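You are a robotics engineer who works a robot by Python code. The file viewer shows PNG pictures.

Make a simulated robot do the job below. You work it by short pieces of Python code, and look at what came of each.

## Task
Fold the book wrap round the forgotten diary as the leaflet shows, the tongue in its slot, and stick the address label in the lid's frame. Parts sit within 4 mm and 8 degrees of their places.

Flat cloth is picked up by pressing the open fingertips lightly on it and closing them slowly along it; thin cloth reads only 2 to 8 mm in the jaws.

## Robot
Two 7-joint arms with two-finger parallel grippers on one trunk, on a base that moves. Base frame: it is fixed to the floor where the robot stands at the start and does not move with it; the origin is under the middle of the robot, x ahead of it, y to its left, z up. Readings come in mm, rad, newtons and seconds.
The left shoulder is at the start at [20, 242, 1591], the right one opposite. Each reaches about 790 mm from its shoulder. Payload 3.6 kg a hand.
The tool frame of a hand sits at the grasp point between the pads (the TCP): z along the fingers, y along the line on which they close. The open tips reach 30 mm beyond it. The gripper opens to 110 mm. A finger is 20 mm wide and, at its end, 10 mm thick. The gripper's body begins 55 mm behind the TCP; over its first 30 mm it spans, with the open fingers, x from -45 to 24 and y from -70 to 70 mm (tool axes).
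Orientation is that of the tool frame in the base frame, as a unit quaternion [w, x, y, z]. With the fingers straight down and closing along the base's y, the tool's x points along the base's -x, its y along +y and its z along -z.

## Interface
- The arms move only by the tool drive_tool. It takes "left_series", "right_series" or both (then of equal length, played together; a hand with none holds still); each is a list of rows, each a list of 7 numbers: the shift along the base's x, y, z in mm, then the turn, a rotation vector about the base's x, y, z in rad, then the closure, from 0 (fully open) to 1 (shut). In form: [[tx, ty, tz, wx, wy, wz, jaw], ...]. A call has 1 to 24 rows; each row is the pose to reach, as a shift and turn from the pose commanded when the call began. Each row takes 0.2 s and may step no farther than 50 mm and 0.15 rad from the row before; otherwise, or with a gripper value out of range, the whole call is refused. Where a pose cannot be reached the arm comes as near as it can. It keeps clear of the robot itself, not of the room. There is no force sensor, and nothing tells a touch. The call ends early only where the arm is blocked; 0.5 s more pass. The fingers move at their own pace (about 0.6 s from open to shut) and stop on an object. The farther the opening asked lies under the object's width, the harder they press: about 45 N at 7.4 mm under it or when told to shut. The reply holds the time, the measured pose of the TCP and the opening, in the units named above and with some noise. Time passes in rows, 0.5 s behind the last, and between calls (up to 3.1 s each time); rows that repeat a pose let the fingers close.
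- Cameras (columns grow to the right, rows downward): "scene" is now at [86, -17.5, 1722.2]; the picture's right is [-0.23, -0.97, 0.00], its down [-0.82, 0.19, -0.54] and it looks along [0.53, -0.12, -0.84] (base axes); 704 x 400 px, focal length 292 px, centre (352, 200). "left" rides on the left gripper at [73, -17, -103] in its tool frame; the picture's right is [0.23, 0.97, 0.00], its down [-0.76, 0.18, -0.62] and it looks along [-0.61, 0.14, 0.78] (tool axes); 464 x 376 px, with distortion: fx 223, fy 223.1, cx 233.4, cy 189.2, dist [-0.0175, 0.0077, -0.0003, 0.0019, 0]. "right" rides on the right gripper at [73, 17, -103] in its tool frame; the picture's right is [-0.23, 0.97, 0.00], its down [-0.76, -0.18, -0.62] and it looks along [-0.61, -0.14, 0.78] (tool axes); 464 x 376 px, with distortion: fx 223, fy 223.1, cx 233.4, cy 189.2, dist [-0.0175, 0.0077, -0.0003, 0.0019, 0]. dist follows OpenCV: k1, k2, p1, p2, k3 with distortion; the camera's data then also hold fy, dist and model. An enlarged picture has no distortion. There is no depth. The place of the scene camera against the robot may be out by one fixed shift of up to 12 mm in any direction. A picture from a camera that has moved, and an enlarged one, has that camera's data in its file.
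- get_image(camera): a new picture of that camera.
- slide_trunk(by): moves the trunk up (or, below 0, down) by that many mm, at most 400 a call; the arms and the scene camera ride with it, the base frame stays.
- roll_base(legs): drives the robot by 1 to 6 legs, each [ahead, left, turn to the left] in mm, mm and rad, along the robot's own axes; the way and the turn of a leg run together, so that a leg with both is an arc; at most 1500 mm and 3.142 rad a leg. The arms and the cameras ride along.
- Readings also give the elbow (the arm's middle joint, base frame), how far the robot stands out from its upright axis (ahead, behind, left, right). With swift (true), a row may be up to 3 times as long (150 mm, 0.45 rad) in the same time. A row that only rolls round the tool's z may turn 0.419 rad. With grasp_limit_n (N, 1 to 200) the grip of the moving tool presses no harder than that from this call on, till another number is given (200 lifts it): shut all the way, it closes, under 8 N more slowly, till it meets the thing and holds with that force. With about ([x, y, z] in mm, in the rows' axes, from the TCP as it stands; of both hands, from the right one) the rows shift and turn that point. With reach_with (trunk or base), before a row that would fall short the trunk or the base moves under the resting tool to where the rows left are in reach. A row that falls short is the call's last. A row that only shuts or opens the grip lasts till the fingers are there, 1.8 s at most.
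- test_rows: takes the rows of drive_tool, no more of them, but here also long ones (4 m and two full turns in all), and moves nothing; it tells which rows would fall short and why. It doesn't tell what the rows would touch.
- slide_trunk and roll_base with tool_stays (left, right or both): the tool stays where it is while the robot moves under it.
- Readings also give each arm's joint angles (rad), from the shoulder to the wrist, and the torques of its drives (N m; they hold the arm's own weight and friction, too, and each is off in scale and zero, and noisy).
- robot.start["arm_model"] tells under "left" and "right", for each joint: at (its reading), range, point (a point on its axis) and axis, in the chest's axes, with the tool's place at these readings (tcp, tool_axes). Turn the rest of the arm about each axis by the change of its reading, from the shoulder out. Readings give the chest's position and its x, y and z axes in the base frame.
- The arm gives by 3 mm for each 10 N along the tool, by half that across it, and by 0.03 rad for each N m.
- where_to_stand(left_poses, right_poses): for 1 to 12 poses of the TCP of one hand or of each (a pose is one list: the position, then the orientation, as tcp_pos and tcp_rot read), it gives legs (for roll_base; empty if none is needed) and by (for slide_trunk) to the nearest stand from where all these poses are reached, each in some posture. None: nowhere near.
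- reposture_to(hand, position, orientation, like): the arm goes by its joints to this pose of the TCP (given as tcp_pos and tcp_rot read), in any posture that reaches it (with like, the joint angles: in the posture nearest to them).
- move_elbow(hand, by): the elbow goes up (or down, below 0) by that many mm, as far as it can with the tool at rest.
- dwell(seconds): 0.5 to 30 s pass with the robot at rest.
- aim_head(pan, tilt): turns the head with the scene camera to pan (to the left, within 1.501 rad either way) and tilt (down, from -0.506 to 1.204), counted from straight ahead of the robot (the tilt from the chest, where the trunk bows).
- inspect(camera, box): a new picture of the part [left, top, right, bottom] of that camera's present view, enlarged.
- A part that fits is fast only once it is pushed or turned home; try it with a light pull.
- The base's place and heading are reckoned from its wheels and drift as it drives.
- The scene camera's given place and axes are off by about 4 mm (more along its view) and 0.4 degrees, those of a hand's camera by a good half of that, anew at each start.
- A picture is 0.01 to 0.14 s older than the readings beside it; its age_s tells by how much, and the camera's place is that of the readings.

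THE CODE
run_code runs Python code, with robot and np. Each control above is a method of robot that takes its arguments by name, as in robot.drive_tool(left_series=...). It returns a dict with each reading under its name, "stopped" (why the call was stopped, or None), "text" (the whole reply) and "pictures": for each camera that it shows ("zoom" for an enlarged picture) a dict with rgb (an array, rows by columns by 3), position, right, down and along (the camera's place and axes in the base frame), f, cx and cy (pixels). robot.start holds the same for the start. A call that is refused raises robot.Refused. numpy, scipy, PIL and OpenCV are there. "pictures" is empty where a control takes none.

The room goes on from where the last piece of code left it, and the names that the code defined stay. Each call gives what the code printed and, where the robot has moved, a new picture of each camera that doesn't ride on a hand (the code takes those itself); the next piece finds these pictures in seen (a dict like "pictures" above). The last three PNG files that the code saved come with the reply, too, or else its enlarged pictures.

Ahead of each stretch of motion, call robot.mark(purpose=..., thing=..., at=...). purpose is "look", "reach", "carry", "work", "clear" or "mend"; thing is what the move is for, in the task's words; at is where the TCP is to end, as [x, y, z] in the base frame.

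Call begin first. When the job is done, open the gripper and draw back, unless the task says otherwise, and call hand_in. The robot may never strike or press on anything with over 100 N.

Request:
begin()

```text
The code runs in /workdir/runs/start0.
time: 0.0
left_tcp_pos: [349.7, 378.6, 1145.2]
left_tcp_rot: [0.001, 0.001, 1.0, 0.001]
left_grip_width: 110.0
left_joint angles: [0.049, 0.326, 0.138, 1.709, 1.133, -2.251, 0.723]
left_joint torques: [7.79, 5.88, 2.22, 5.38, 0.1, -0.02, -0.03]
left_elbow: [62.2, 344.7, 1299.0]
right_tcp_pos: [411.8, -394.6, 1141.4]
right_tcp_rot: [0.0, 0.0, 1.0, 0.0]
right_grip_width: 110.0
right_joint angles: [0.667, 0.949, -1.073, 1.426, 1.538, -1.463, 0.846]
right_joint torques: [10.82, 7.57, 6.25, 1.85, -0.05, -0.02, 0.03]
right_elbow: [154.8, -481.2, 1441.2]
trunk travel left (down, up): [-704.0, 59.0]
robot x, y, heading: [1.2, -0.4, 0.002]
stands out: [470.0, 270.0, 449.0, 552.0]
chest position: [2.0, 0.3, 1589.3]
chest axes: [[1.0, 0.0, -0.0013], [0.0, 1.0, 0.0001], [0.0013, -0.0001, 1.0]]
head pan, tilt: [-0.229, 0.998]
at 0 s; pictures: scene
```

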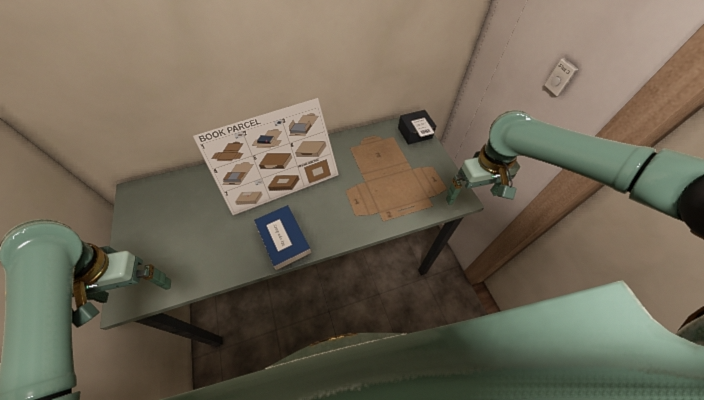

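```python
from PIL import Image
import json
print({k:v for k,v in robot.start.items() if k not in ('pictures','text')})
def save(p,name):
    Image.fromarray(p['rgb']).save(name)
r=robot.inspect(camera='scene',box=[185,90,345,220]); pl=r['pictures']['zoom']; save(pl,'leaf.png'); print({k:v for k,v in pl.items() if k!='rgb'}, pl['rgb'].shape)
r=robot.inspect(camera='scene',box=[330,100,460,230]); pw=r['pictures']['zoom']; save(pw,'wrap.png')
r=robot.inspect(camera='scene',box=[235,190,335,280]); pb=r['pictures']['zoom']; save(pb,'book.png')
```

```text
{'stopped': None, 'time': 0.0, 'left_tcp_pos': [349.7, 378.6, 1145.2], 'left_tcp_rot': [0.001, 0.001, 1.0, 0.001], 'left_grip_width': 110.0, 'left_joint angles': [0.049, 0.326, 0.138, 1.709, 1.133, -2.251, 0.723], 'left_joint torques': [7.79, 5.88, 2.22, 5.38, 0.1, -0.02, -0.03], 'left_elbow': [62.2, 344.7, 1299.0], 'right_tcp_pos': [411.8, -394.6, 1141.4], 'right_tcp_rot': [0.0, 0.0, 1.0, 0.0], 'right_grip_width': 110.0, 'right_joint angles': [0.667, 0.949, -1.073, 1.426, 1.538, -1.463, 0.846], 'right_joint torques': [10.82, 7.57, 6.25, 1.85, -0.05, -0.02, 0.03], 'right_elbow': [154.8, -481.2, 1441.2], 'trunk travel left (down, up)': [-704.0, 59.0], 'robot x, y, heading': [1.2, -0.4, 0.002], 'stands out': [470.0, 270.0, 449.0, 552.0], 'chest position': [2.0, 0.3, 1589.3], 'chest axes': [[1.0, 0.0, -0.0013], [0.0, 1.0, 0.0001], [0.0013, -0.0001, 1.0]], 'head pan, tilt': [-0.229, 0.998], 'arm_model': {'left': {'at': [0.04904, 0.32638, 0.13753, 1.70938, 1.13342, -2.25147, 0.72274], 'range': [[-1.15192, 2.96706], [-0.40143, 2.56563], [-2.56563, 2.56563], [0.03491, 2.51327], [-2.86234, 2.86234], [-2.86234, 2.86234], [-3.00197, 3.00197]], 'point': [[19.5, 173.8, 0.2], [19.5, 241.8, 0.2], [23.9, 271.8, -88.3], [62.9, 345.6, -292.2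], [157.7, 363.1, -298.7], [347.9, 379.6, -255.1], [348.0, 379.6, -310.1]], 'axis': [[0.0, -1.0, 0.0001], [0.9988, 0.0, 0.0493], [-0.0467, -0.3205, 0.9461], [0.1526, -0.9383, -0.3103], [-0.9713, -0.0843, -0.2225], [-0.5731, -0.6494, 0.4999], [-0.0008, 0.0002, 1.0]], 'slides': [False, False, False, False, False, False, False], 'tcp': [348.1, 379.6, -445.1], 'tool_axes': [[-1.0, -0.0001, -0.0008], [-0.0001, 1.0, -0.0002], [0.0008, -0.0002, -1.0]]}, 'right': {'at': [0.66637, 0.94946, -1.07355, 1.42646, 1.53711, -1.46311, 0.84701], 'range': [[-1.15192, 2.96706], [-0.40143, 2.56563], [-2.56563, 2.56563], [0.03491, 2.51327], [-2.86234, 2.86234], [-2.86234, 2.86234], [-3.00197, 3.00197]], 'point': [[19.5, -173.6, 0.3], [19.5, -241.6, 0.3], [53.2, -317.7, -42.6], [155.7, -480.4, -150.2], [241.9, -470.1, -192.7], [410.3, -393.9, -257.3], [410.4, -393.9, -312.3]], 'axis': [[0.0, -1.0, 0.0001], [-0.7859, 0.0, -0.6183], [0.36, -0.8131, -0.4575], [0.4509, -0.2776, 0.8483], [0.86, 0.3894, -0.3298], [0.6499, -0.5734, -0.4987], [0.0015, -0.0008, -1.0]], 'slides': [False, False, False, False, False, False, False], 'tcp': [410.6, -394.0, -447.3], 'tool_axes': [[-1.0, -0.0006, -0.0015], [-0.0006, 1.0, -0.0008], [0.0015, -0.0008, -1.0]]}}}
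{'position': array([  86. ,  -17.5, 1722.2]), 'right': array([-0.2264, -0.974 ,  0.    ]), 'down': array([-0.8186,  0.1902, -0.5419]), 'along': array([ 0.5279, -0.1227, -0.8404]), 'f': 897.7, 'cx': 619.7, 'cy': 338.5, 'age_s': 0.05} (400, 704, 3)
at 0 s; pictures: leaf.png, wrap.png, book.png
```

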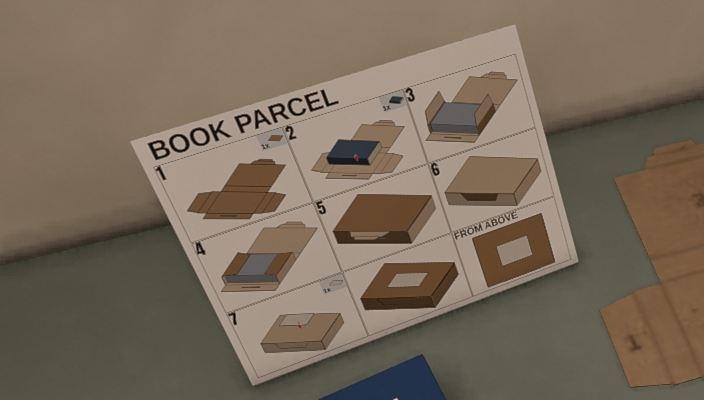

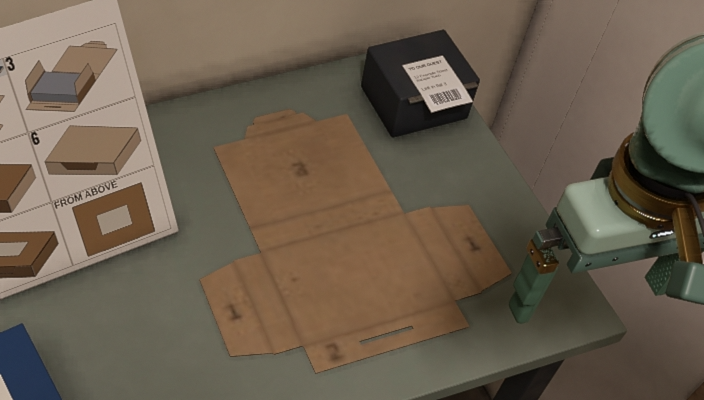

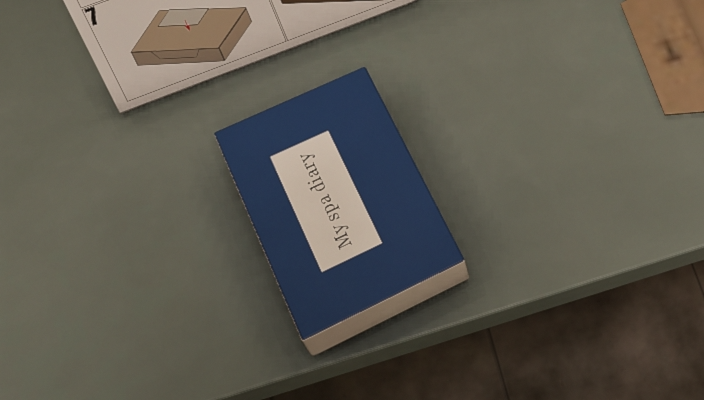

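```python
def zoom(cam,box,name):
    r=robot.inspect(camera=cam,box=box); p=r['pictures']['zoom']; save(p,name); return p
z1=zoom('scene',[205,115,295,170],'l1.png')
z2=zoom('scene',[260,105,330,165],'l2.png')
z3=zoom('scene',[215,150,300,215],'l3.png')
```

```text
at 0 s; pictures: l1.png, l2.png, l3.png
```

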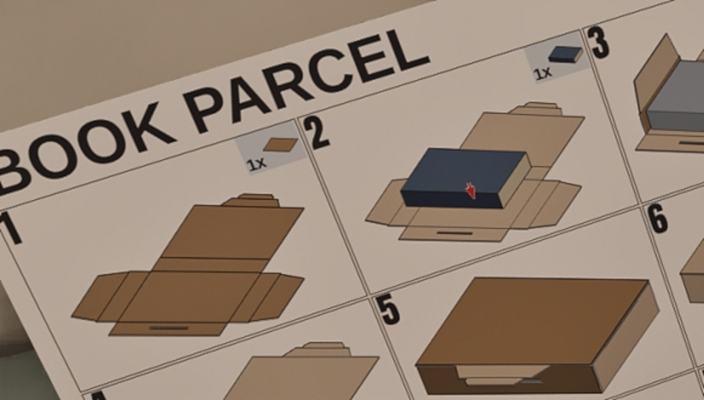

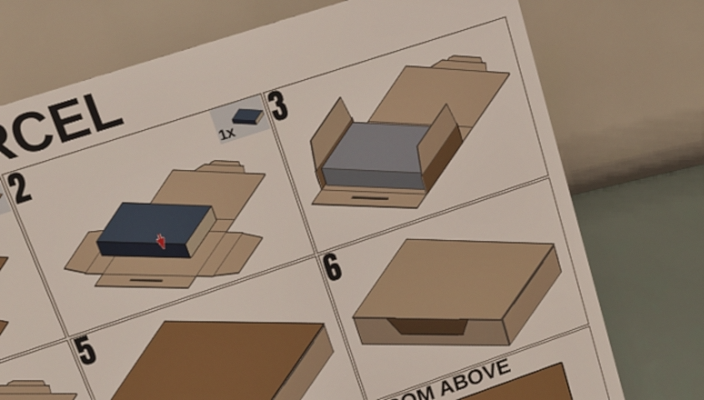

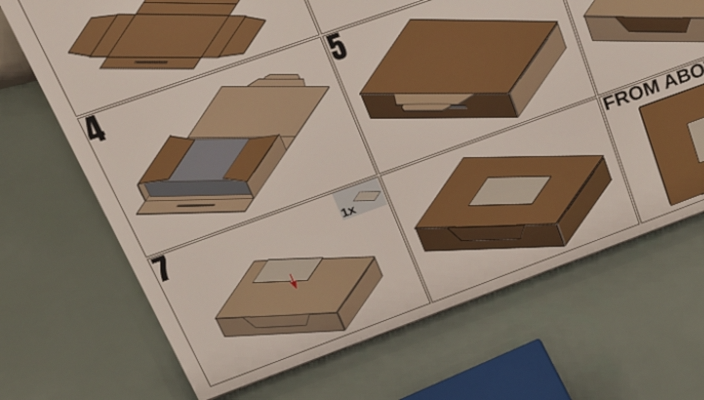

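```python
z4=zoom('scene',[255,135,335,195],'l4.png')
z5=zoom('scene',[385,103,450,148],'l5.png')
z6=zoom('scene',[340,128,455,225],'l6.png')
```

```text
at 0 s; pictures: l4.png, l5.png, l6.png
```

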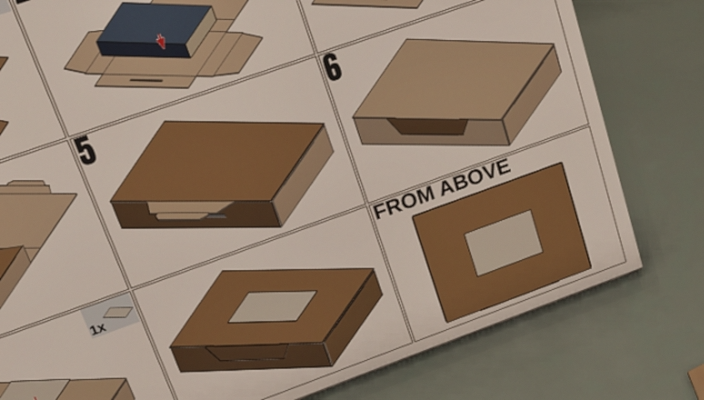

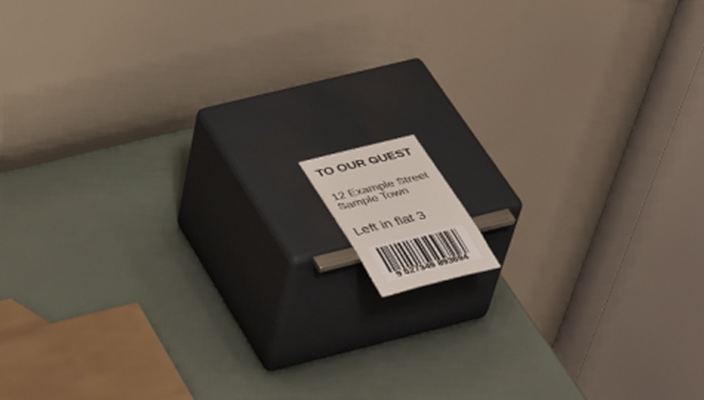

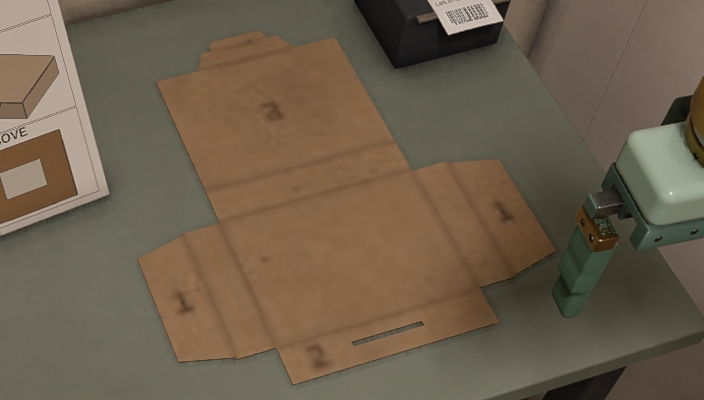

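```python
pR=robot.get_image(camera='right')['pictures']['right']; save(pR,'r0.png')
pL=robot.get_image(camera='left')['pictures']['left']; save(pL,'l0.png')
print({k:v for k,v in pR.items() if k!='rgb'})
print({k:v for k,v in pL.items() if k!='rgb'})
```

```text
{'position': array([ 337.4, -378.4, 1245. ]), 'right': array([ 2.262e-01,  9.741e-01, -5.000e-04]), 'down': array([ 0.7618, -0.1765,  0.6233]), 'along': array([ 0.6071, -0.1414, -0.7819]), 'f': 223.0, 'cx': 233.4, 'cy': 189.2, 'fy': 223.1, 'dist': array([-0.0175,  0.0077, -0.0003,  0.0019,  0.    ]), 'model': 'radial', 'age_s': 0.052}
{'position': array([ 274.9,  362.3, 1247. ]), 'right': array([-2.259e-01,  9.741e-01, -2.000e-04]), 'down': array([0.7629, 0.177 , 0.6218]), 'along': array([ 0.6057,  0.1403, -0.7832]), 'f': 223.0, 'cx': 233.4, 'cy': 189.2, 'fy': 223.1, 'dist': array([-0.0175,  0.0077, -0.0003,  0.0019,  0.    ]), 'model': 'radial', 'age_s': 0.026}
at 0 s; pictures: r0.png, l0.png
```

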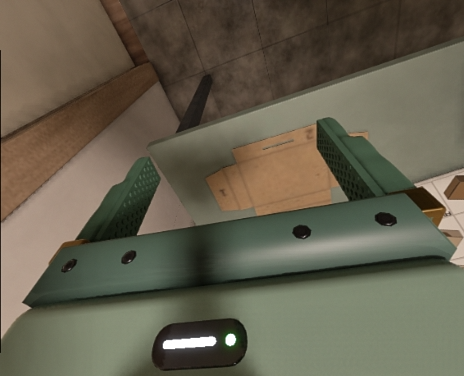

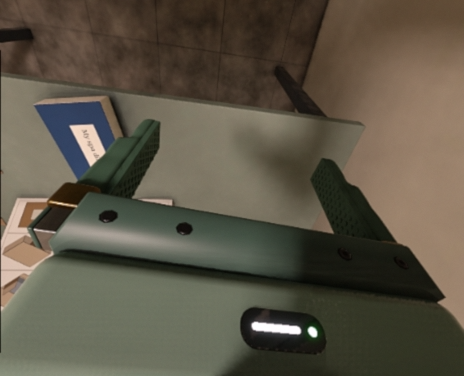

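```python
import cv2
def ray(p,u,v):
    f=p['f']; fy=p.get('fy',f)
    if 'dist' in p and p.get('dist') is not None and np.any(p['dist']):
        K=np.array([[f,0,p['cx']],[0,fy,p['cy']],[0,0,1.]])
        x,y=cv2.undistortPoints(np.array([[[u,v]]],float),K,np.array(p['dist'],float))[0,0]
    else:
        x=(u-p['cx'])/f; y=(v-p['cy'])/fy
    d=np.array(p['right'])*x+np.array(p['down'])*y+np.array(p['along'])
    return np.array(p['position'],float), d/np.linalg.norm(d)
def onz(p,u,v,z):
    o,d=ray(p,u,v); return o+d*(z-o[2])/d[2]
def tri(*obs):
    A=np.zeros((3,3));b=np.zeros(3);rs=[]
    for p,u,v in obs:
        o,d=ray(p,u,v); M=np.eye(3)-np.outer(d,d); A+=M;b+=M@o; rs.append((o,M))
    X=np.linalg.solve(A,b)
    return X,[round(float(np.linalg.norm(M@(X-o))),1) for o,M in rs]
def proj(p,X):
    d=np.array(X,float)-np.array(p['position']); z=d@p['along']; x=d@p['right']/z; y=d@p['down']/z
    if 'dist' in p and p.get('dist') is not None and np.any(p['dist']):
        k1,k2,p1,p2,k3=p['dist']; r2=x*x+y*y; s=1+k1*r2+k2*r2*r2+k3*r2**3
        x,y=x*s+2*p1*x*y+p2*(r2+2*x*x), y*s+p1*(r2+2*y*y)+2*p2*x*y
    return np.array([p['cx']+p['f']*x,p['cy']+p.get('fy',p['f'])*y])
zr=zoom('right',[195,105,375,230],'zr.png')
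zl=zoom('left',[20,80,140,190],'zl.png')
print({k:v for k,v in zr.items() if k!='rgb'},zr['rgb'].shape)
print({k:v for k,v in zl.items() if k!='rgb'},zl['rgb'].shape)
print({k:v for k,v in z6.items() if k!='rgb'},z6['rgb'].shape)
```

```text
{'position': array([ 337.4, -378.4, 1245. ]), 'right': array([ 2.262e-01,  9.741e-01, -5.000e-04]), 'down': array([ 0.7618, -0.1765,  0.6233]), 'along': array([ 0.6071, -0.1414, -0.7819]), 'f': 572.9, 'cx': 99.1, 'cy': 245.9, 'age_s': 0.052} (380, 464, 3)
{'position': array([ 274.9,  362.3, 1247. ]), 'right': array([-2.259e-01,  9.741e-01, -2.000e-04]), 'down': array([0.7629, 0.177 , 0.6218]), 'along': array([ 0.6057,  0.1403, -0.7832]), 'f': 761.1, 'cx': 762.1, 'cy': 377.1, 'age_s': 0.026} (380, 464, 3)
{'position': array([  86. ,  -17.5, 1722.2]), 'right': array([-0.2264, -0.974 ,  0.    ]), 'down': array([-0.8186,  0.1902, -0.5419]), 'along': array([ 0.5279, -0.1227, -0.8404]), 'f': 1203.1, 'cx': 164.4, 'cy': 296.9, 'age_s': 0.05} (400, 704, 3)
at 0 s; pictures: zr.png, zl.png
```

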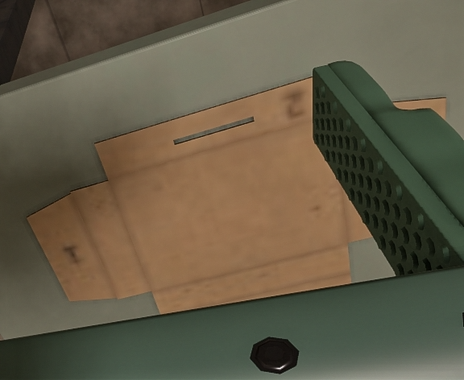

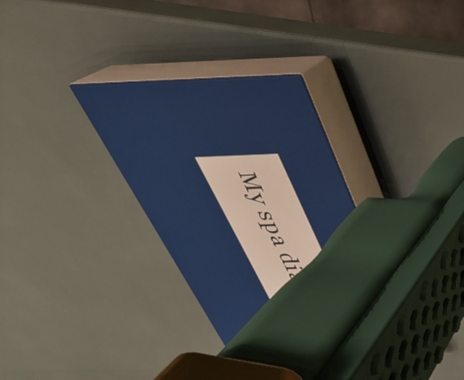

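```python
pairs={'front R':((498,322),(95,143)),'slotR':((423,323),(174,142)),'slotL':((353,343),(253,119)),'flapR near':((555,251),(27,217)),'flapR far':((498,160),(70,301)),'flapL near':((179,361),(446,97)),'sideR near':((514,278),(72,191)),'sideR far':((446,163),(117,299))}
for k,(a,b) in pairs.items():
    X,e=tri((z6,*a),(zr,*b)); print(k,X.round(1),e)
pairs={'top near R':((464,260),(70,85)),'top near L':((302,339),(302,73)),'bot near L':((313,355),(330,56)),'bot near R':((469,278),(111,65)),'lab nR':((382,243),(195,157)),'lab nL':((322,271),(277,153))}
for k,(a,b) in pairs.items():
    X,e=tri((pb,*a),(zl,*b)); print(k,X.round(1),e)
```

```text
front R [ 567.8 -435.7  806. ] [0.2, 0.2]
slotR [ 581.4 -369.6  807.1] [0.1, 0.1]
slotL [ 575.7 -302.4  806.7] [0.4, 0.4]
flapR near [ 628.4 -515.8  806.7] [0.1, 0.1]
flapR far [ 741.  -503.7  809. ] [0.3, 0.3]
flapL near [ 592.3 -148.5  806.2] [1.0, 1.0]
sideR near [ 608.5 -466.8  808.1] [0.5, 0.5]
sideR far [ 752.3 -455.3  805.2] [0.8, 0.8]
top near R [490.1  28.8 829.1] [2.8, 2.8]
top near L [456.  150.9 828.2] [3.3, 3.3]
bot near L [456.6 150.6 794. ] [2.9, 2.9]
bot near R [489.3  29.1 796.3] [3.1, 3.1]
lab nR [517.4  86.1 830. ] [2.5, 2.5]
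lab nL [504.9 131.7 829.5] [2.8, 2.8]
at 0 s; pictures: none, as the robot has not moved
```

```python
za=zoom('scene',[345,130,415,175],'a.png')
zb=zoom('scene',[340,172,410,222],'b.png')
zc=zoom('scene',[385,160,455,215],'c.png')
print(za['f'],zb['f'],zc['f'])
```

```text
2593.4 2334.1 2121.9
at 0 s; pictures: a.png, b.png, c.png
```

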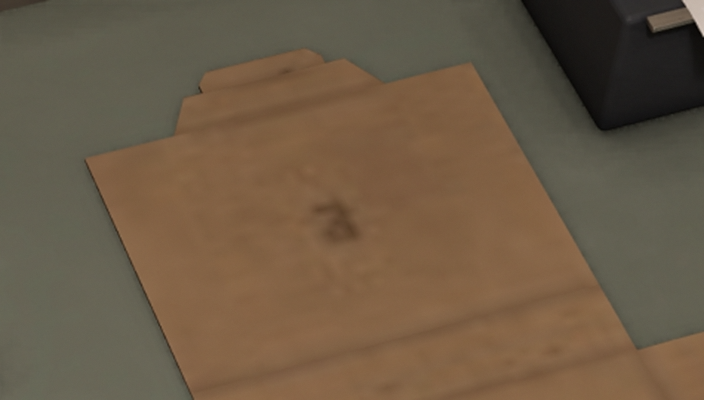

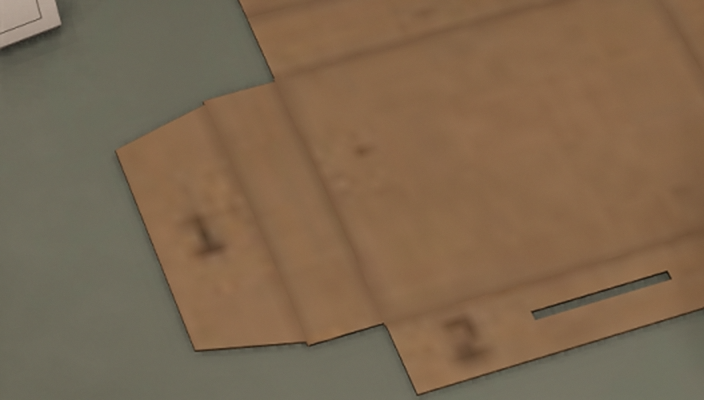

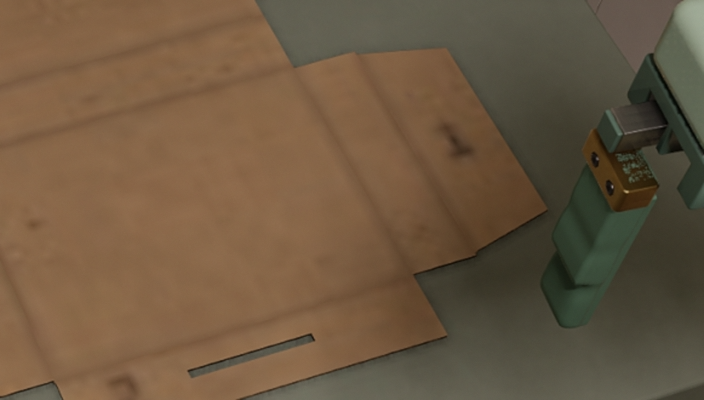

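```python
Z=803
P={}
for k,(p,u,v) in {'lidFL':(za,86,158),'lidFR':(za,472,63),'lipL0':(za,175,135),'lipL1':(za,183,98),'tonL0':(za,203,93),'tonL1':(za,199,87),'tonL2':(za,205,73),'tonR2':(za,306,49),'tonR1':(za,320,56),'tonR0':(za,325,62),'lipR1':(za,345,59),'lipR0':(za,383,83),'baseFR':(za,637,349),'backR':(za,600,283),'backL':(za,190,393),
 'baseFL':(zb,274,80),'sideLF':(zb,204,101),'flapLF':(zb,116,151),'flapLN':(zb,195,350),'sideLN':(zb,309,345),'baseNL':(zb,384,324),'frontL':(zb,417,394),'slotL0':(zb,531,311),'slotL1':(zb,535,319),'slotR0':(zb,667,271),'slotR1':(zb,671,278),
 'baseFR2':(zc,295,68),'sideRF':(zc,356,52),'flapRF':(zc,446,48),'flapRN':(zc,547,210),'sideRN':(zc,476,256),'baseNR':(zc,415,275),'frontR':(zc,446,336)}.items():
    P[k]=onz(p,u,v,Z)
ey=(P['baseNL']-P['baseNR'])+(P['baseFL']-P['baseFR'])+(P['frontL']-P['frontR'])+(P['lidFL']-P['lidFR']); ey/=np.linalg.norm(ey)
ex=np.cross(ey,[0,0,1]); C=(P['baseNL']+P['baseNR']+P['baseFL']+P['baseFR'])/4
print(C,ex,np.degrees(np.arctan2(ex[1],ex[0])))
for k,X in P.items(): print(k,X.round(1),round((X-C)@ex,1),round((X-C)@ey,1))
s0=robot.start['pictures']['scene']
for k,(u,v) in {'tab NL':(100,326),'tab FL':(118,183),'tab NR':(483,208),'tab FR':(412,112)}.items(): print(k,onz(s0,u,v,800).round())
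for k,(u,v) in {'NR':(464,260),'NL':(302,339),'FL':(215,133),'FR':(364,67)}.items(): print('book',k,onz(pb,u,v,834).round(1))
for k,(u,v) in {'NR':(469,278),'NL':(313,355)}.items(): print('book bot',k,onz(pb,u,v,801).round(1))
for k,(u,v) in {'NL':(268,370),'NR':(486,316),'FL':(178,222)}.items(): print('disp bot',k,onz(z5,u,v,800).round(1))
for k,(u,v) in {'L':(253,385),'R':(578,262)}.items(): print('leaf bot',k,onz(pl,u,v,800).round(1))
```

```text
[ 670.23189652 -327.96414083  803.        ] [ 0.99551867  0.09456518 -0.        ] 5.426293832454156
lidFL [ 921.8 -203.4  803. ] 262.2 100.3
lidFR [ 940.  -401.5  803. ] 261.6 -98.7
lipL0 [ 926.6 -248.3  803. ] 262.7 55.1
lipL1 [ 949.3 -257.9  803. ] 284.4 43.4
tonL0 [ 950.3 -268.2  803. ] 284.5 33.0
tonL1 [ 954.6 -267.3  803. ] 288.8 33.5
tonL2 [ 963.  -272.4  803. ] 296.7 27.6
tonR2 [ 967.6 -324.8  803. ] 296.3 -25.0
tonR1 [ 961.4 -330.3  803. ] 289.6 -29.8
tonR0 [ 956.9 -331.5  803. ] 285.1 -30.7
lipR1 [ 956.7 -341.6  803. ] 283.9 -40.7
lipR0 [ 936.9 -355.2  803. ] 262.9 -52.3
baseFR [ 752.  -420.3  803. ] 72.6 -99.7
backR [ 792.7 -416.7  803. ] 113.5 -99.9
backL [ 773.4 -217.2  803. ] 113.2 100.5
baseFL [ 733.1 -221.   803. ] 72.7 100.5
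sideLF [ 728.6 -184.8  803. ] 71.6 137.0
flapLF [ 709.5 -136.9  803. ] 57.2 186.5
flapLN [ 594.5 -148.2  803. ] -58.4 186.1
sideLN [ 585.3 -199.2  803. ] -72.3 136.2
baseNL [ 588.2 -235.4  803. ] -72.9 99.9
frontL [ 550.  -239.8  803. ] -111.4 99.2
slotL0 [ 579.6 -302.8  803. ] -87.8 33.6
slotL1 [ 575.2 -303.2  803. ] -92.3 33.6
slotR0 [ 585.9 -370.7  803. ] -88.0 -34.6
slotR1 [ 581.9 -371.2  803. ] -92.0 -34.7
baseFR2 [ 751.5 -420.5  803. ] 72.1 -99.8
sideRF [ 754.6 -457.3  803. ] 71.7 -136.8
flapRF [ 745.9 -507.1  803. ] 58.4 -185.5
flapRN [ 630.5 -518.1  803. ] -57.6 -185.5
sideRN [ 611.5 -470.5  803. ] -71.9 -136.3
baseNR [ 607.6 -435.2  803. ] -72.5 -100.8
frontR [ 569.1 -437.   803. ] -111.0 -99.0
tab NL [404. 670. 800.]
tab FL [949. 721. 800.]
tab NR [ 521. -616.  800.]
tab FR [1078. -536.  800.]
book NR [490.9  28.8 834. ]
book NL [457.2 150.1 834. ]
book FL [640.6 202.1 834. ]
book FR [675.   82.1 834. ]
book bot NR [490.6  29.  801. ]
book bot NL [456.9 149.5 801. ]
disp bot NL [ 885.9 -450.   800. ]
disp bot NR [ 895.8 -565.7  800. ]
disp bot FL [ 992.2 -439.   800. ]
leaf bot L [699.7 285.2 800. ]
leaf bot R [ 792.2 -126.3  800. ]
at 0 s; pictures: none, as the robot has not moved
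```

```python
from scipy.spatial.transform import Rotation as Rot
f1=zoom('right',[60,140,190,260],'f1.png')
f2=zoom('left',[290,140,420,260],'f2.png')
f3=zoom('scene',[435,150,525,215],'f3.png')
for z in (0,200,300,400): print(z,onz(s0,350,333,z).round())
for z in (1400,1500,1600): print(z,onz(s0,400,335,z).round())
```

```text
0 [334. -64.   0.]
200 [305. -59. 200.]
300 [290. -56. 300.]
400 [276. -53. 400.]
1400 [ 119.  -75. 1400.]
1500 [ 109.  -57. 1500.]
1600 [  99.  -39. 1600.]
at 0 s; pictures: f1.png, f2.png, f3.png
```

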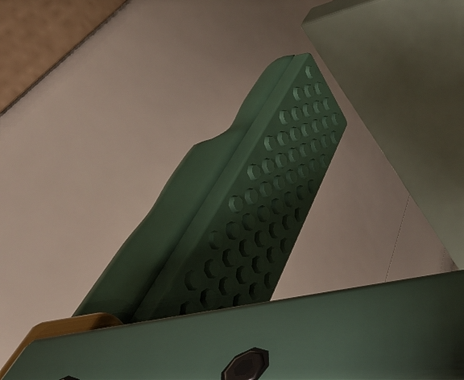

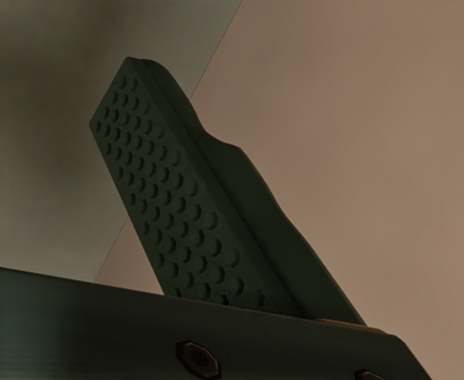

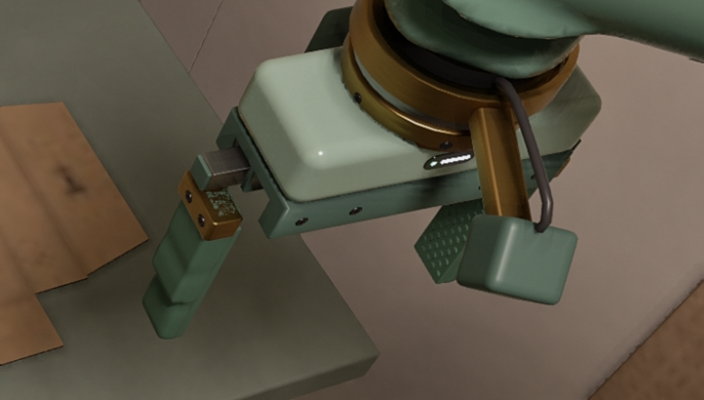

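```python
def q2R(q): return Rot.from_quat([q[1],q[2],q[3],q[0]]).as_matrix()
def R2q(R):
    q=Rot.from_matrix(R).as_quat(); return [float(q[3]),float(q[0]),float(q[1]),float(q[2])]
AM=robot.start['arm_model']
def fk(h,q,chest,CA=np.eye(3),allpts=False):
    m=AM[h]; R=np.eye(3); t=np.zeros(3); pts=[];axs=[]
    for i in range(7):
        p=R@np.array(m['point'][i])+t; a=R@np.array(m['axis'][i]); a/=np.linalg.norm(a)
        pts.append(p);axs.append(a)
        Ri=Rot.from_rotvec(a*(q[i]-m['at'][i])).as_matrix()
        R=Ri@R; t=Ri@(t-p)+p
    X=R@np.array(m['tcp'])+t; T=R@np.array(m['tool_axes']).T
    CA=np.array(CA); W=CA.T
    if allpts: return W@X+chest,W@T,np.array([W@p+chest for p in pts]),np.array([W@a for a in axs])
    return W@X+chest,W@T
st=robot.start
for h in ('left','right'):
    X,T=fk(h,st[h+'_joint angles'],np.array(st['chest position']),st['chest axes']); print(X.round(1),st[h+'_tcp_pos'])
# finger outline in tool frame (plane x=+10)
def totool(p,u,v,tcp,R,xp):
    o,d=ray(p,u,v); o=R.T@(o-tcp); d=R.T@d; return o+d*(xp-o[0])/d[0]
tR=np.array(st['right_tcp_pos']);RR=q2R(st['right_tcp_rot']);tL=np.array(st['left_tcp_pos']);RL=q2R(st['left_tcp_rot'])
for uv in [(309,53),(295,55),(278,60),(262,76),(229,130),(193,147),(158,205),(80,313),(160,312)]: print('R',totool(f1,*uv,tR,RR,10).round(1))
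print('R other corner',totool(f1,346,123,tR,RR,-10).round(1))
for uv in [(128,57),(140,58),(156,61),(175,82),(206,133),(241,148),(283,212),(365,325)]: print('L',totool(f2,*uv,tL,RL,10).round(1))
print('L other corner',totool(f2,89,123,tL,RL,-10).round(1))
print(totool(zr,313,69,tR,RR,10).round(1),totool(zr,313,140,tR,RR,-10).round(1))
for y in (55,65):
  for x in (10,-10): print(x,y,proj(f3,tR+RR@np.array([x,y,30])).round(1),proj(f3,tR+RR@np.array([x,-y,30])).round(1))
```

```text
[ 349.5  380.  1143.7] [349.7, 378.6, 1145.2]
[ 412.4 -393.4 1141.7] [411.8, -394.6, 1141.4]
R [ 10.  -60.4  33.9]
R [ 10.  -64.   34.4]
R [ 10.  -68.   33.7]
R [ 10.  -69.6  27.5]
R [ 10.  -68.9   7.3]
R [ 10.  -75.1   3.6]
R [ 10.  -73.9 -13.3]
R [ 10.  -74.6 -36.8]
R [ 10.  -59.9 -39.3]
R other corner [-10.  -60.6  34. ]
L [10.  63.8 36.8]
L [10.  67.1 37.6]
L [10.  71.2 37.9]
L [10.  72.6 29.4]
L [10.  71.7 10.3]
L [10.  78.   7.3]
L [ 10.   77.1 -11.3]
L [ 10.   77.5 -35.7]
L other corner [-10.   64.2  38.4]
[10.  55.3 33.9] [-10.   55.3  33.9]
10 55 [168.7 335.7] [420.  283.9]
-10 55 [148.8 295. ] [396.9 244.7]
10 65 [145.4 340.5] [442.4 279.3]
-10 65 [125.8 299.7] [419.  240.3]
at 0 s; pictures: none, as the robot has not moved
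```

```python
def Rz(a): return Rot.from_rotvec([0,0,a]).as_matrix()
RD=np.array([[-1,0,0],[0,1,0],[0,0,-1.]])
d2r=np.pi/180
B0=np.array([565.9,90.8,836]); ab=15.8*d2r
C0=np.array([670.2,-328,838]); aw=5.43*d2r
def uv(a): return np.array([np.cos(a),np.sin(a),0])
def pose(p,R): return [float(x) for x in p]+R2q(R)
Lp=[pose(B0-105*uv(ab),Rz(ab)@RD),pose(C0+105*uv(aw+np.pi/2),Rz(aw-np.pi/2)@RD)]
for fl in (0,np.pi):
    Rp=[pose(B0+105*uv(ab),Rz(ab+fl)@RD),pose(C0-105*uv(aw+np.pi/2),Rz(aw-np.pi/2+fl)@RD)]
    r=robot.where_to_stand(left_poses=Lp,right_poses=Rp); print(r['text'])
g1=zoom('scene',[120,245,190,300],'g1.png')
g2=zoom('left',[80,105,210,215],'g2.png')
g3=zoom('right',[300,105,430,215],'g3.png')
```

```text
legs: None
by: None
legs: None
by: None
at 0 s; pictures: scene, g1.png, g2.png, g3.png
```

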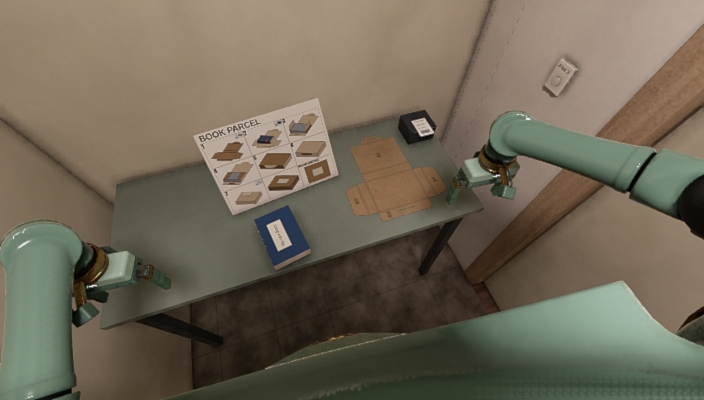

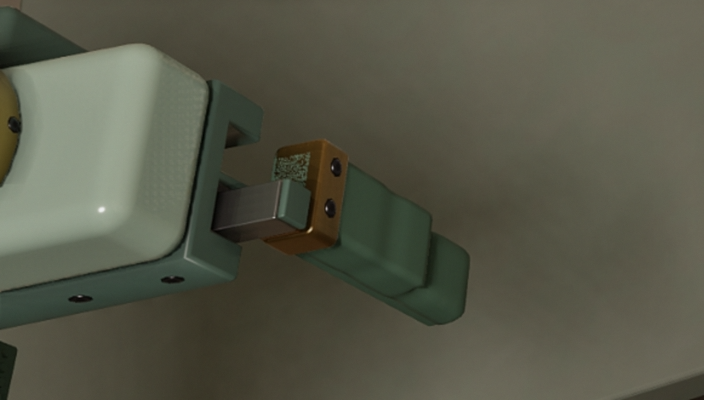

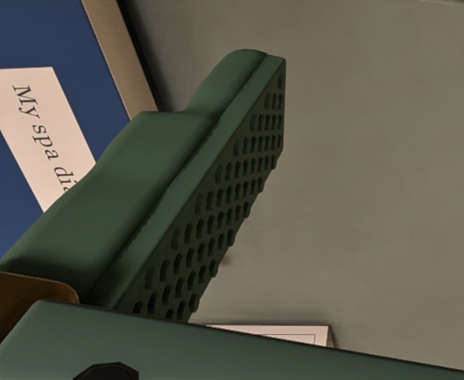

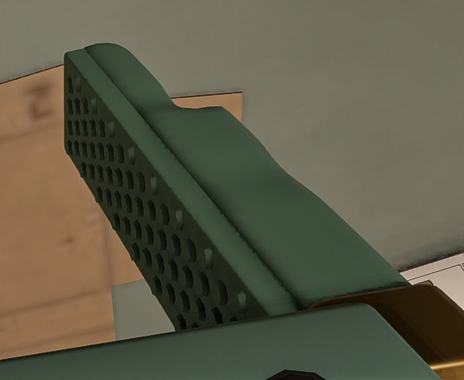

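```python
h1=zoom('scene',[400,170,560,330],'h1.png')
h2=zoom('right',[60,0,260,160],'h2.png')
for k,(u,v) in {'wall a':(451,247),'wall b':(467,278),'post':(475,285),'wall c':(487,283),'wall d':(500,309),'legR':(423,273),'legL':(220,343),'wallL':(191,345),'wallL2':(192,385)}.items(): print(k,onz(s0,u,v,0).round())
for k,(u,v) in {'wall a':(178,118),'wall b':(160,82),'post':(153,65),'wall d':(125,10),'legR':(207,76)}.items(): print(k,onz(pR,u,v,0).round())
for k,(u,v) in {'legL':(279,68),'wall':(312,70),'wall2':(325,5)}.items(): print(k,onz(pL,u,v,0).round())
```

```text
wall a [ 679. -802.    0.]
wall b [ 470. -814.   -0.]
post [ 421. -842.    0.]
wall c [ 416. -917.    0.]
wall d [ 263. -919.    0.]
legR [ 559. -568.    0.]
legL [443. 623.   0.]
wallL [468. 773.   0.]
wallL2 [280. 756.   0.]
wall a [ 727. -795.    0.]
wall b [ 526. -814.    0.]
post [ 445. -815.    0.]
wall d [ 219. -841.    0.]
legR [ 555. -568.    0.]
legL [434. 632.   0.]
wall [405. 797.   0.]
wall2 [158. 741.   0.]
at 0 s; pictures: h1.png, h2.png
```

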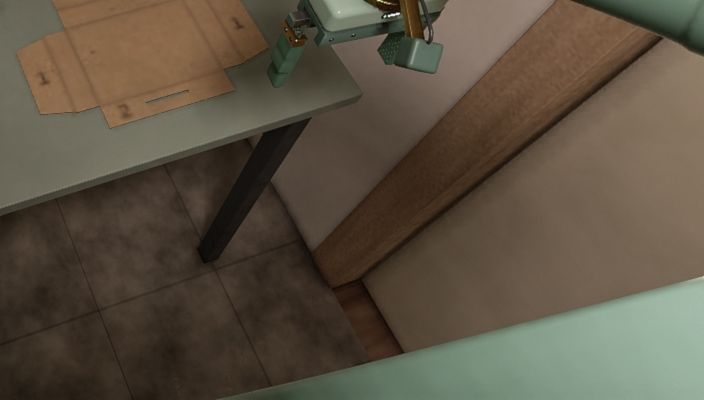

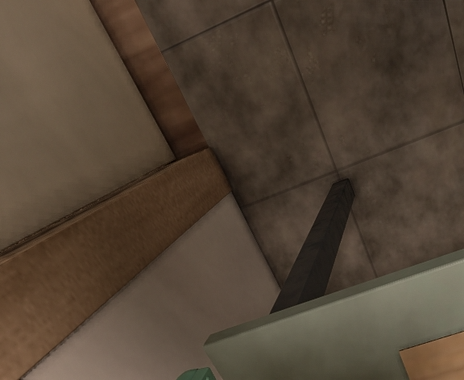

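```python
def crops(items,name,half=20,sc=8,cols=4,gain=1.0):
    tiles=[]
    for it in items:
        p,u,v=it[:3]; im=p['rgb']
        M=np.array([[sc,0,(half-u)*sc],[0,sc,(half-v)*sc]],float)
        t=cv2.warpAffine(im,M,(2*half*sc,2*half*sc),flags=cv2.INTER_CUBIC).astype(float)
        lo,hi=np.percentile(t,0.5),np.percentile(t,99.5)
        t=np.clip((t-lo)/(hi-lo+1e-6)*255,0,255).astype(np.uint8).copy()
        c=half*sc
        cv2.line(t,(c-14,c),(c-4,c),(255,0,0),1);cv2.line(t,(c+4,c),(c+14,c),(255,0,0),1);cv2.line(t,(c,c-14),(c,c-4),(255,0,0),1);cv2.line(t,(c,c+4),(c,c+14),(255,0,0),1)
        for k in range(-half,half+1,5):
            cv2.line(t,(c+k*sc,0),(c+k*sc,6),(255,255,0),1);cv2.line(t,(0,c+k*sc),(6,c+k*sc),(255,255,0),1)
        cv2.putText(t,'%s %.1f,%.1f'%(it[3] if len(it)>3 else '',u,v),(10,2*c-8),0,0.45,(255,255,0),1)
        tiles.append(t)
    while len(tiles)%cols: tiles.append(np.zeros_like(tiles[0]))
    Image.fromarray(np.vstack([np.hstack(tiles[i:i+cols]) for i in range(0,len(tiles),cols)])).save(name)
crops([(f1,309,53),(f1,346,123),(g3,65,53),(g3,65,150),(f2,128,57),(f2,89,123),(g2,286,58),(g2,283,148),(f3,180,335),(f3,437,282),(f3,414,246),(g1,432,325)],'c1.png')
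```

```text
at 0 s; pictures: c1.png
```

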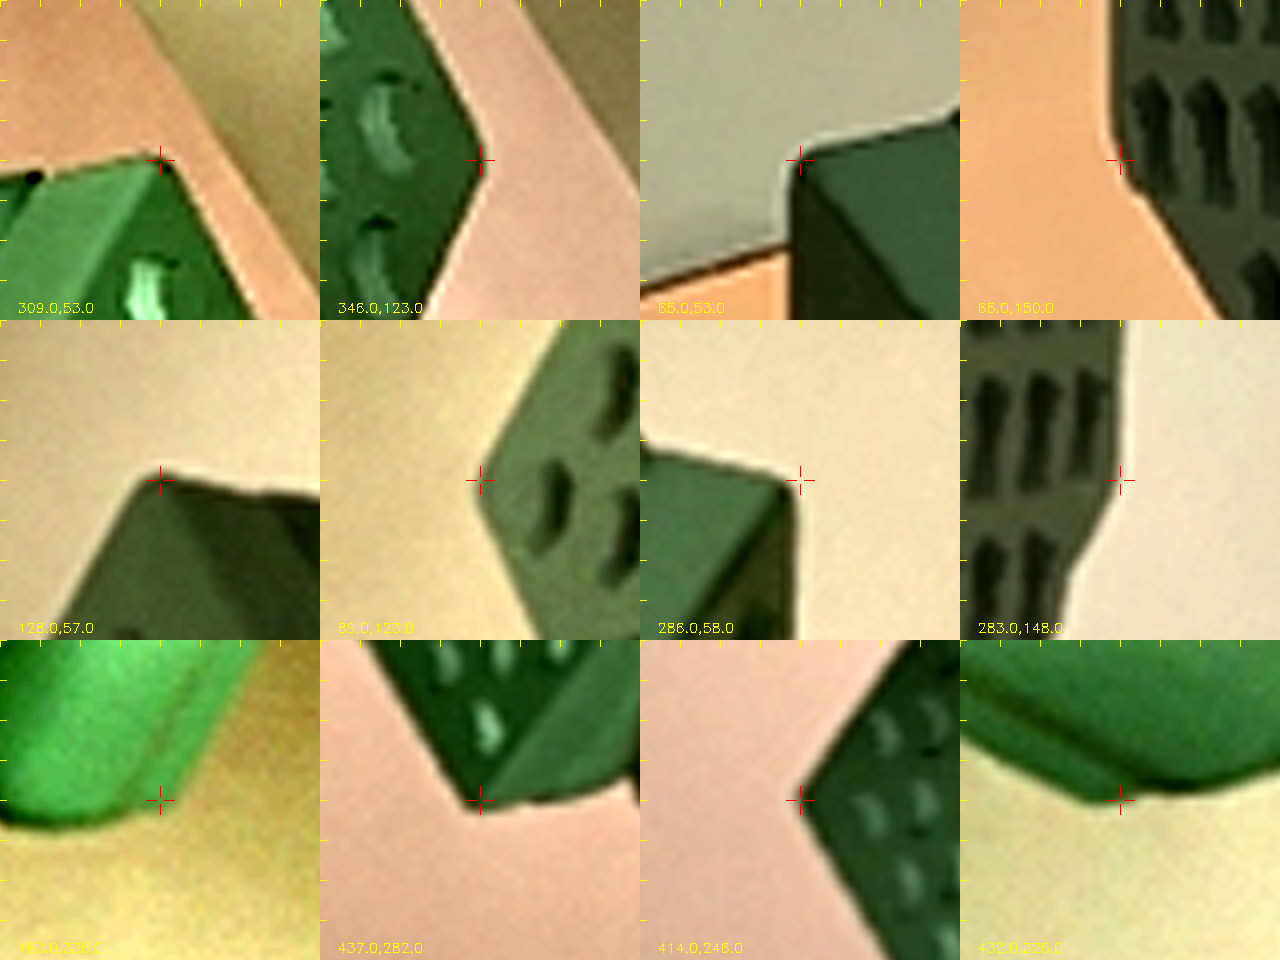

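```python
from scipy.optimize import least_squares
CAL={'scene':np.zeros(6),'left':np.zeros(6),'right':np.zeros(6)}
def corr(p,c):
    A=np.array([p['right'],p['down'],p['along']],float).T
    U,_,Vt=np.linalg.svd(A); A=U@Vt
    A2=A@Rot.from_rotvec(c[3:6]).as_matrix()
    q=dict(p); q['position']=np.array(p['position'])+A@c[:3]; q['right'],q['down'],q['along']=A2.T
    return q
fobs=[('right',f1,tR+RR@[10,-55,30],(309.5,52.5)),('right',f1,tR+RR@[-10,-55,30],(347,123)),('right',g3,tR+RR@[10,55,30],(64,52)),('right',g3,tR+RR@[-10,55,30],(64,150)),
('left',f2,tL+RL@[10,55,30],(127,56)),('left',f2,tL+RL@[-10,55,30],(88,123)),('left',g2,tL+RL@[10,-55,30],(285.5,58)),('left',g2,tL+RL@[-10,-55,30],(283,149)),
('scene',f3,tR+RR@[10,55,30],(182,335.5)),('scene',f3,tR+RR@[10,-55,30],(436,284)),('scene',f3,tR+RR@[-10,-55,30],(413,246)),('scene',g1,tL+RL@[10,-55,30],(429,326))]
for cam in ('left','right'):
    def res(c): return np.concatenate([proj(corr(p,c),X)-o for k,p,X,o in fobs if k==cam]+[c[:3]/3,c[3:]/0.005])
    s=least_squares(res,np.zeros(6),x_scale=[1,1,1,.01,.01,.01]); print(cam,s.x.round(4),s.fun.round(1))
    def res(c): return np.concatenate([proj(corr(p,c),X)-o for k,p,X,o in fobs if k==cam])
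    s=least_squares(res,np.zeros(6),x_scale=[1,1,1,.01,.01,.01]); print(cam,s.x.round(4),s.fun.round(1))
```

```text
left [-5.6140e+00  2.2287e+00 -1.7325e+00 -5.3000e-03 -3.9000e-03 -6.4000e-03] [ 0.1 -2.5 -0.9  2.2  0.5 -2.   0.   2.7 -1.9  0.7 -0.6 -1.1 -0.8 -1.3]
left [-2.8635 -8.7551 -3.1159 -0.0771 -0.0203 -0.0178] [ 1.2 -0.5 -1.5  0.5 -0.7 -0.5  1.   0.5]
right [ 2.0922e+00  4.9640e-01  3.7366e+00 -2.3000e-03  1.7000e-03  1.1000e-03] [-0.7 -1.5  1.3  1.4 -0.2 -0.6 -0.3  0.9  0.7  0.2  1.2 -0.5  0.3  0.2]
right [ 1.4556 -3.4666  3.2116 -0.0289  0.0056  0.0048] [-1.2 -0.8  1.5  0.8  0.4 -0.1 -0.6  0.2]
at 0 s; pictures: none, as the robot has not moved
```

```python
wobs=[]  # (cam,pic,name,(u,v))
for k,(p,u,v) in {'lidFL':(za,86,158),'lidFR':(za,472,63),'baseFR':(za,637,349),'baseFL':(zb,274,80),'sideLF':(zb,204,101),'flapLF':(zb,116,151),'flapLN':(zb,195,350),'sideLN':(zb,309,345),'baseNL':(zb,384,324),'frontL':(zb,417,394),'sideRF':(zc,356,52),'flapRF':(zc,446,48),'flapRN':(zc,547,210),'sideRN':(zc,476,256),'baseNR':(zc,415,275),'frontR':(zc,446,336)}.items(): wobs.append(('scene',p,k,(u,v)))
for k,(p,u,v) in {'frontR':(zr,95,143),'baseNR':(zr,108,181),'sideRN':(zr,72,191),'flapRN':(zr,27,217),'flapRF':(zr,70,301),'sideRF':(zr,117,299),'baseFR':(zr,153,292),'flapLN':(g3,243,92),'baseFL':(g3,112,285)}.items(): wobs.append(('right',p,k,(u,v)))
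bobs=[('scene',pb,'tNR',(464,260)),('scene',pb,'tNL',(302,339)),('scene',pb,'tFL',(215,133)),('scene',pb,'tFR',(364,67)),('scene',pb,'bNR',(469,278)),('scene',pb,'bNL',(313,355)),('left',zl,'tNR',(70,85)),('left',zl,'tNL',(302,73)),('left',zl,'bNL',(330,56)),('left',zl,'bNR',(111,65))]
crops([(p,*o,k) for c,p,k,o in wobs],'c1.png',half=12,sc=8,cols=7)
crops([(p,*o,k) for c,p,k,o in bobs],'c2.png',half=12,sc=8,cols=5)
```

```text
at 0 s; pictures: c1.png, c2.png
```

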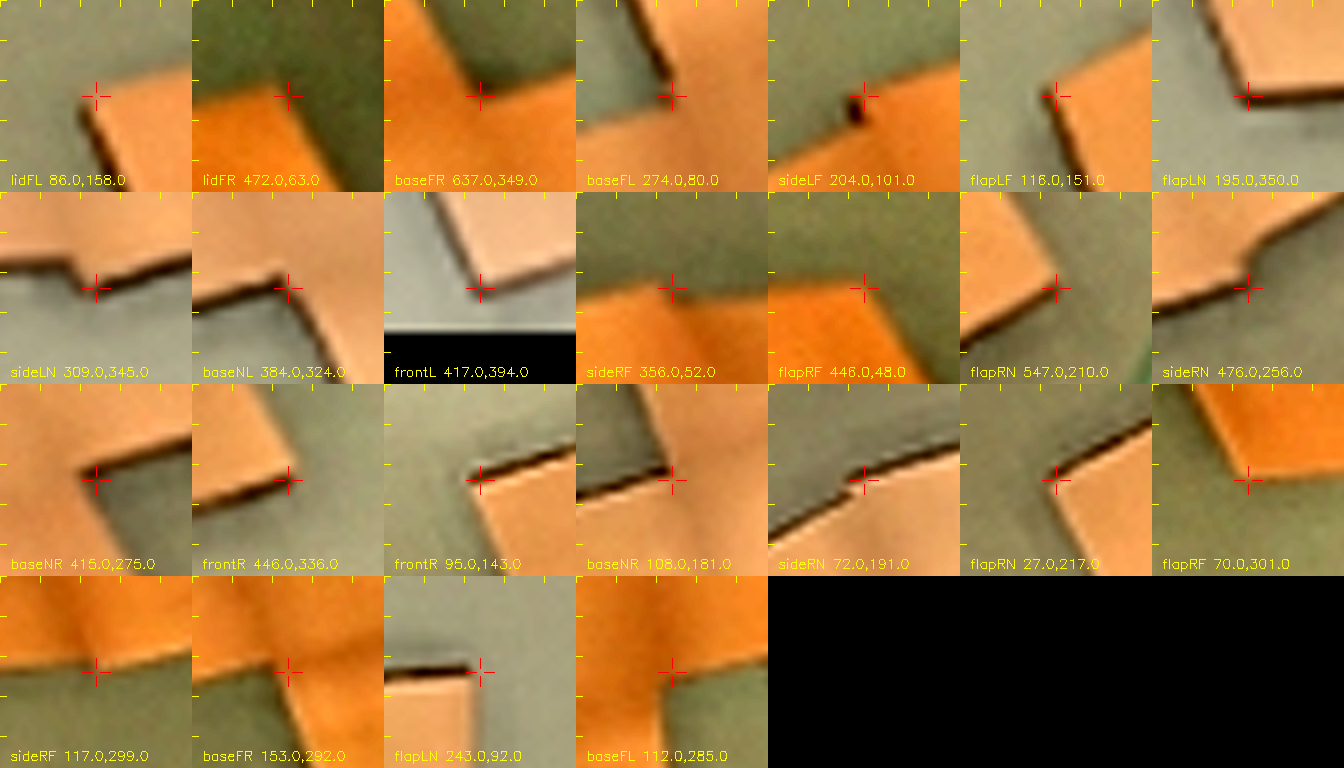

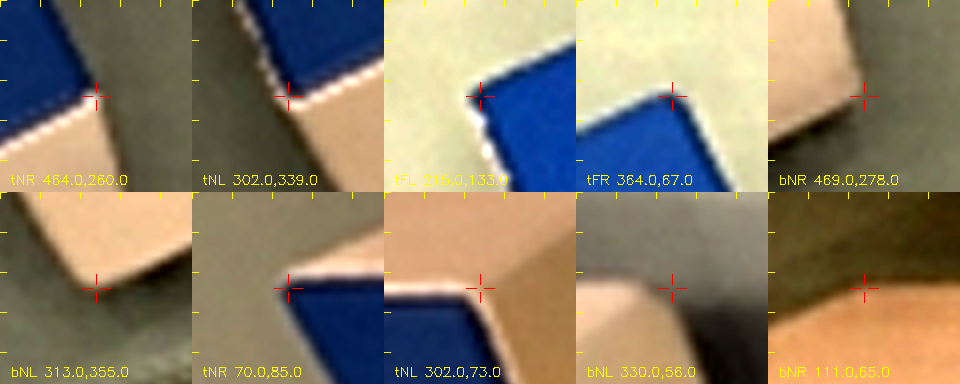

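```python
wobs=[]
for k,(p,u,v) in {'lidFL':(za,84.5,157),'lidFR':(za,471,61.7),'baseFR':(za,637,350.5),'baseFL':(zb,274.7,80.5),'sideLF':(zb,202.7,101.3),'flapLF':(zb,114.8,150.2),'flapLN':(zb,195,349.5),'sideLN':(zb,308.5,344.3),'baseNL':(zb,383.6,322),'frontL':(zb,417.3,393.8),'sideRF':(zc,355.5,51),'flapRF':(zc,446.3,47),'flapRN':(zc,547,208.5),'sideRN':(zc,475.8,254.5),'baseNR':(zc,412.7,273.5),'frontR':(zc,447,334.5)}.items(): wobs.append(('scene',p,k,(u,v)))
for k,(p,u,v) in {'frontR':(zr,93.8,143.3),'baseNR':(zr,108,180.3),'sideRN':(zr,70.7,191.3),'flapRN':(zr,26,217.3),'flapRF':(zr,69.3,301),'sideRF':(zr,116.5,299),'baseFR':(zr,151.2,291),'flapLN':(g3,242,92.3),'baseFL':(g3,110.6,286)}.items(): wobs.append(('right',p,k,(u,v)))
bobs=[('scene',pb,'tNR',(464,259.7)),('scene',pb,'tNL',(301.7,340)),('scene',pb,'tFL',(213,132.3)),('scene',pb,'tFR',(364.7,66)),('scene',pb,'bNR',(469,278)),('scene',pb,'bNL',(312.5,355.3)),('left',zl,'tNR',(68.3,84)),('left',zl,'tNL',(301.3,73.3)),('left',zl,'bNL',(328.5,55)),('left',zl,'bNR',(110,64.7))]
def wpt(k,w):
    cx,cy,a,z,hu,hv,sv,fv,fu,fr,lf=w
    T={'lidFL':(lf,hv-.5),'lidFR':(lf,-hv+.5),'baseFR':(hu,-hv),'baseFL':(hu,hv),'baseNL':(-hu,hv),'baseNR':(-hu,-hv),'sideLF':(hu-.5,sv),'sideLN':(-hu+.5,sv),'sideRF':(hu-.5,-sv),'sideRN':(-hu+.5,-sv),'flapLF':(fu,fv),'flapLN':(-fu,fv),'flapRF':(fu,-fv),'flapRN':(-fu,-fv),'frontL':(-fr,hv-.5),'frontR':(-fr,-hv+.5)}[k]
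    return np.array([cx,cy,z])+T[0]*uv(a)+T[1]*uv(a+np.pi/2)
def bpt(k,b,zt):
    cx,cy,a,l,w,h=b
    return np.array([cx,cy,zt+(h if k[0]=='t' else 0)])+(l/2 if k[1]=='F' else -l/2)*uv(a)+(w/2 if k[2]=='L' else -w/2)*uv(a+np.pi/2)
def unpack(x): return {'scene':x[0:6],'left':x[6:12],'right':x[12:18]},x[18:29],x[29:35]
def res(x):
    c,w,b=unpack(x); r=[]
    for k,p,X,o in fobs: r.append((proj(corr(p,c[k]),X)-o)/2.0)
    for k,p,n,o in wobs: r.append((proj(corr(p,c[k]),wpt(n,w))-o)/0.8)
    for k,p,n,o in bobs: r.append((proj(corr(p,c[k]),bpt(n,b,w[3]-1.5))-o)/0.8)
    r+= [c['scene'][:3]/7,c['scene'][3:]/0.007,c['left'][:3]/2.7,c['left'][3:]/0.0045,c['right'][:3]/2.7,c['right'][3:]/0.0045]
    return np.concatenate(r)
x0=np.concatenate([np.zeros(18),[670,-328,aw,803,72.5,100,136.5,186,58,111,262],[566,91,ab,191,126,33]])
s=least_squares(res,x0,x_scale='jac'); c,W0,Bk=unpack(s.x); CAL={k:v.copy() for k,v in c.items()}
np.set_printoptions(suppress=True,linewidth=160)
sd=np.sqrt(np.diag(np.linalg.inv(s.jac.T@s.jac)))
print(c);print(W0.round(3));print(sd[18:29].round(3));print(Bk.round(3));print(sd[29:].round(3));print(s.fun.round(1))
```

```text
{'scene': array([-7.48467313,  0.22611549,  1.70964475, -0.00041854,  0.00234712, -0.00285084]), 'left': array([-8.5273337 ,  1.96603866, -0.98660744, -0.00577261,  0.0133429 , -0.00163743]), 'right': array([1.06668653, 1.30600981, 2.96314906, 0.00201345, 0.00729197, 0.0014539 ])}
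[ 670.321 -322.143    0.1    804.701   71.722   99.775  136.51   185.64    57.591  110.766  261.219]
[1.267 0.949 0.001 1.796 0.224 0.263 0.381 0.5   0.256 0.39  0.786]
[564.555 119.748   0.28  191.003 124.799  33.484]
[1.1   0.543 0.002 0.796 0.38  0.605]
[ 0.6 -0.9  1.3  0.6 -0.7  0.1 -0.8  0.5  0.1 -1.4 -0.6  0.9 -0.2 -1.2 -0.9  1.7  1.   0.4 -0.4  0.6 -0.5 -0.1 -1.8  0.1  0.5  0.8 -0.9 -0.5 -0.1 -1.7  0.
  0.5  1.3 -0.   1.2 -0.2  0.  -0.3 -1.1 -0.6  0.   0.4 -0.4 -0.3 -0.7  0.7 -0.5  0.9  0.3  0.4  0.2 -0.7  0.1  0.1  0.   0.4  0.6 -0.4 -0.2 -0.3 -1.3  0.5
 -0.4  0.2 -0.8  0.3  0.4  0.2 -0.9  0.2  1.3 -0.6  0.3  0.1 -0.3  0.3  1.1 -0.4  1.3 -0.2 -0.8 -0.  -0.1 -0.2  0.4  0.6 -0.5  0.6  0.7  0.   1.4 -0.8 -0.3
  0.3 -1.1  0.   0.2 -0.1  0.3 -0.4 -3.2  0.7 -0.4 -1.3  3.  -0.4  0.4  0.5  1.1  0.4  1.6  0.3]
at 0 s; pictures: none, as the robot has not moved
```

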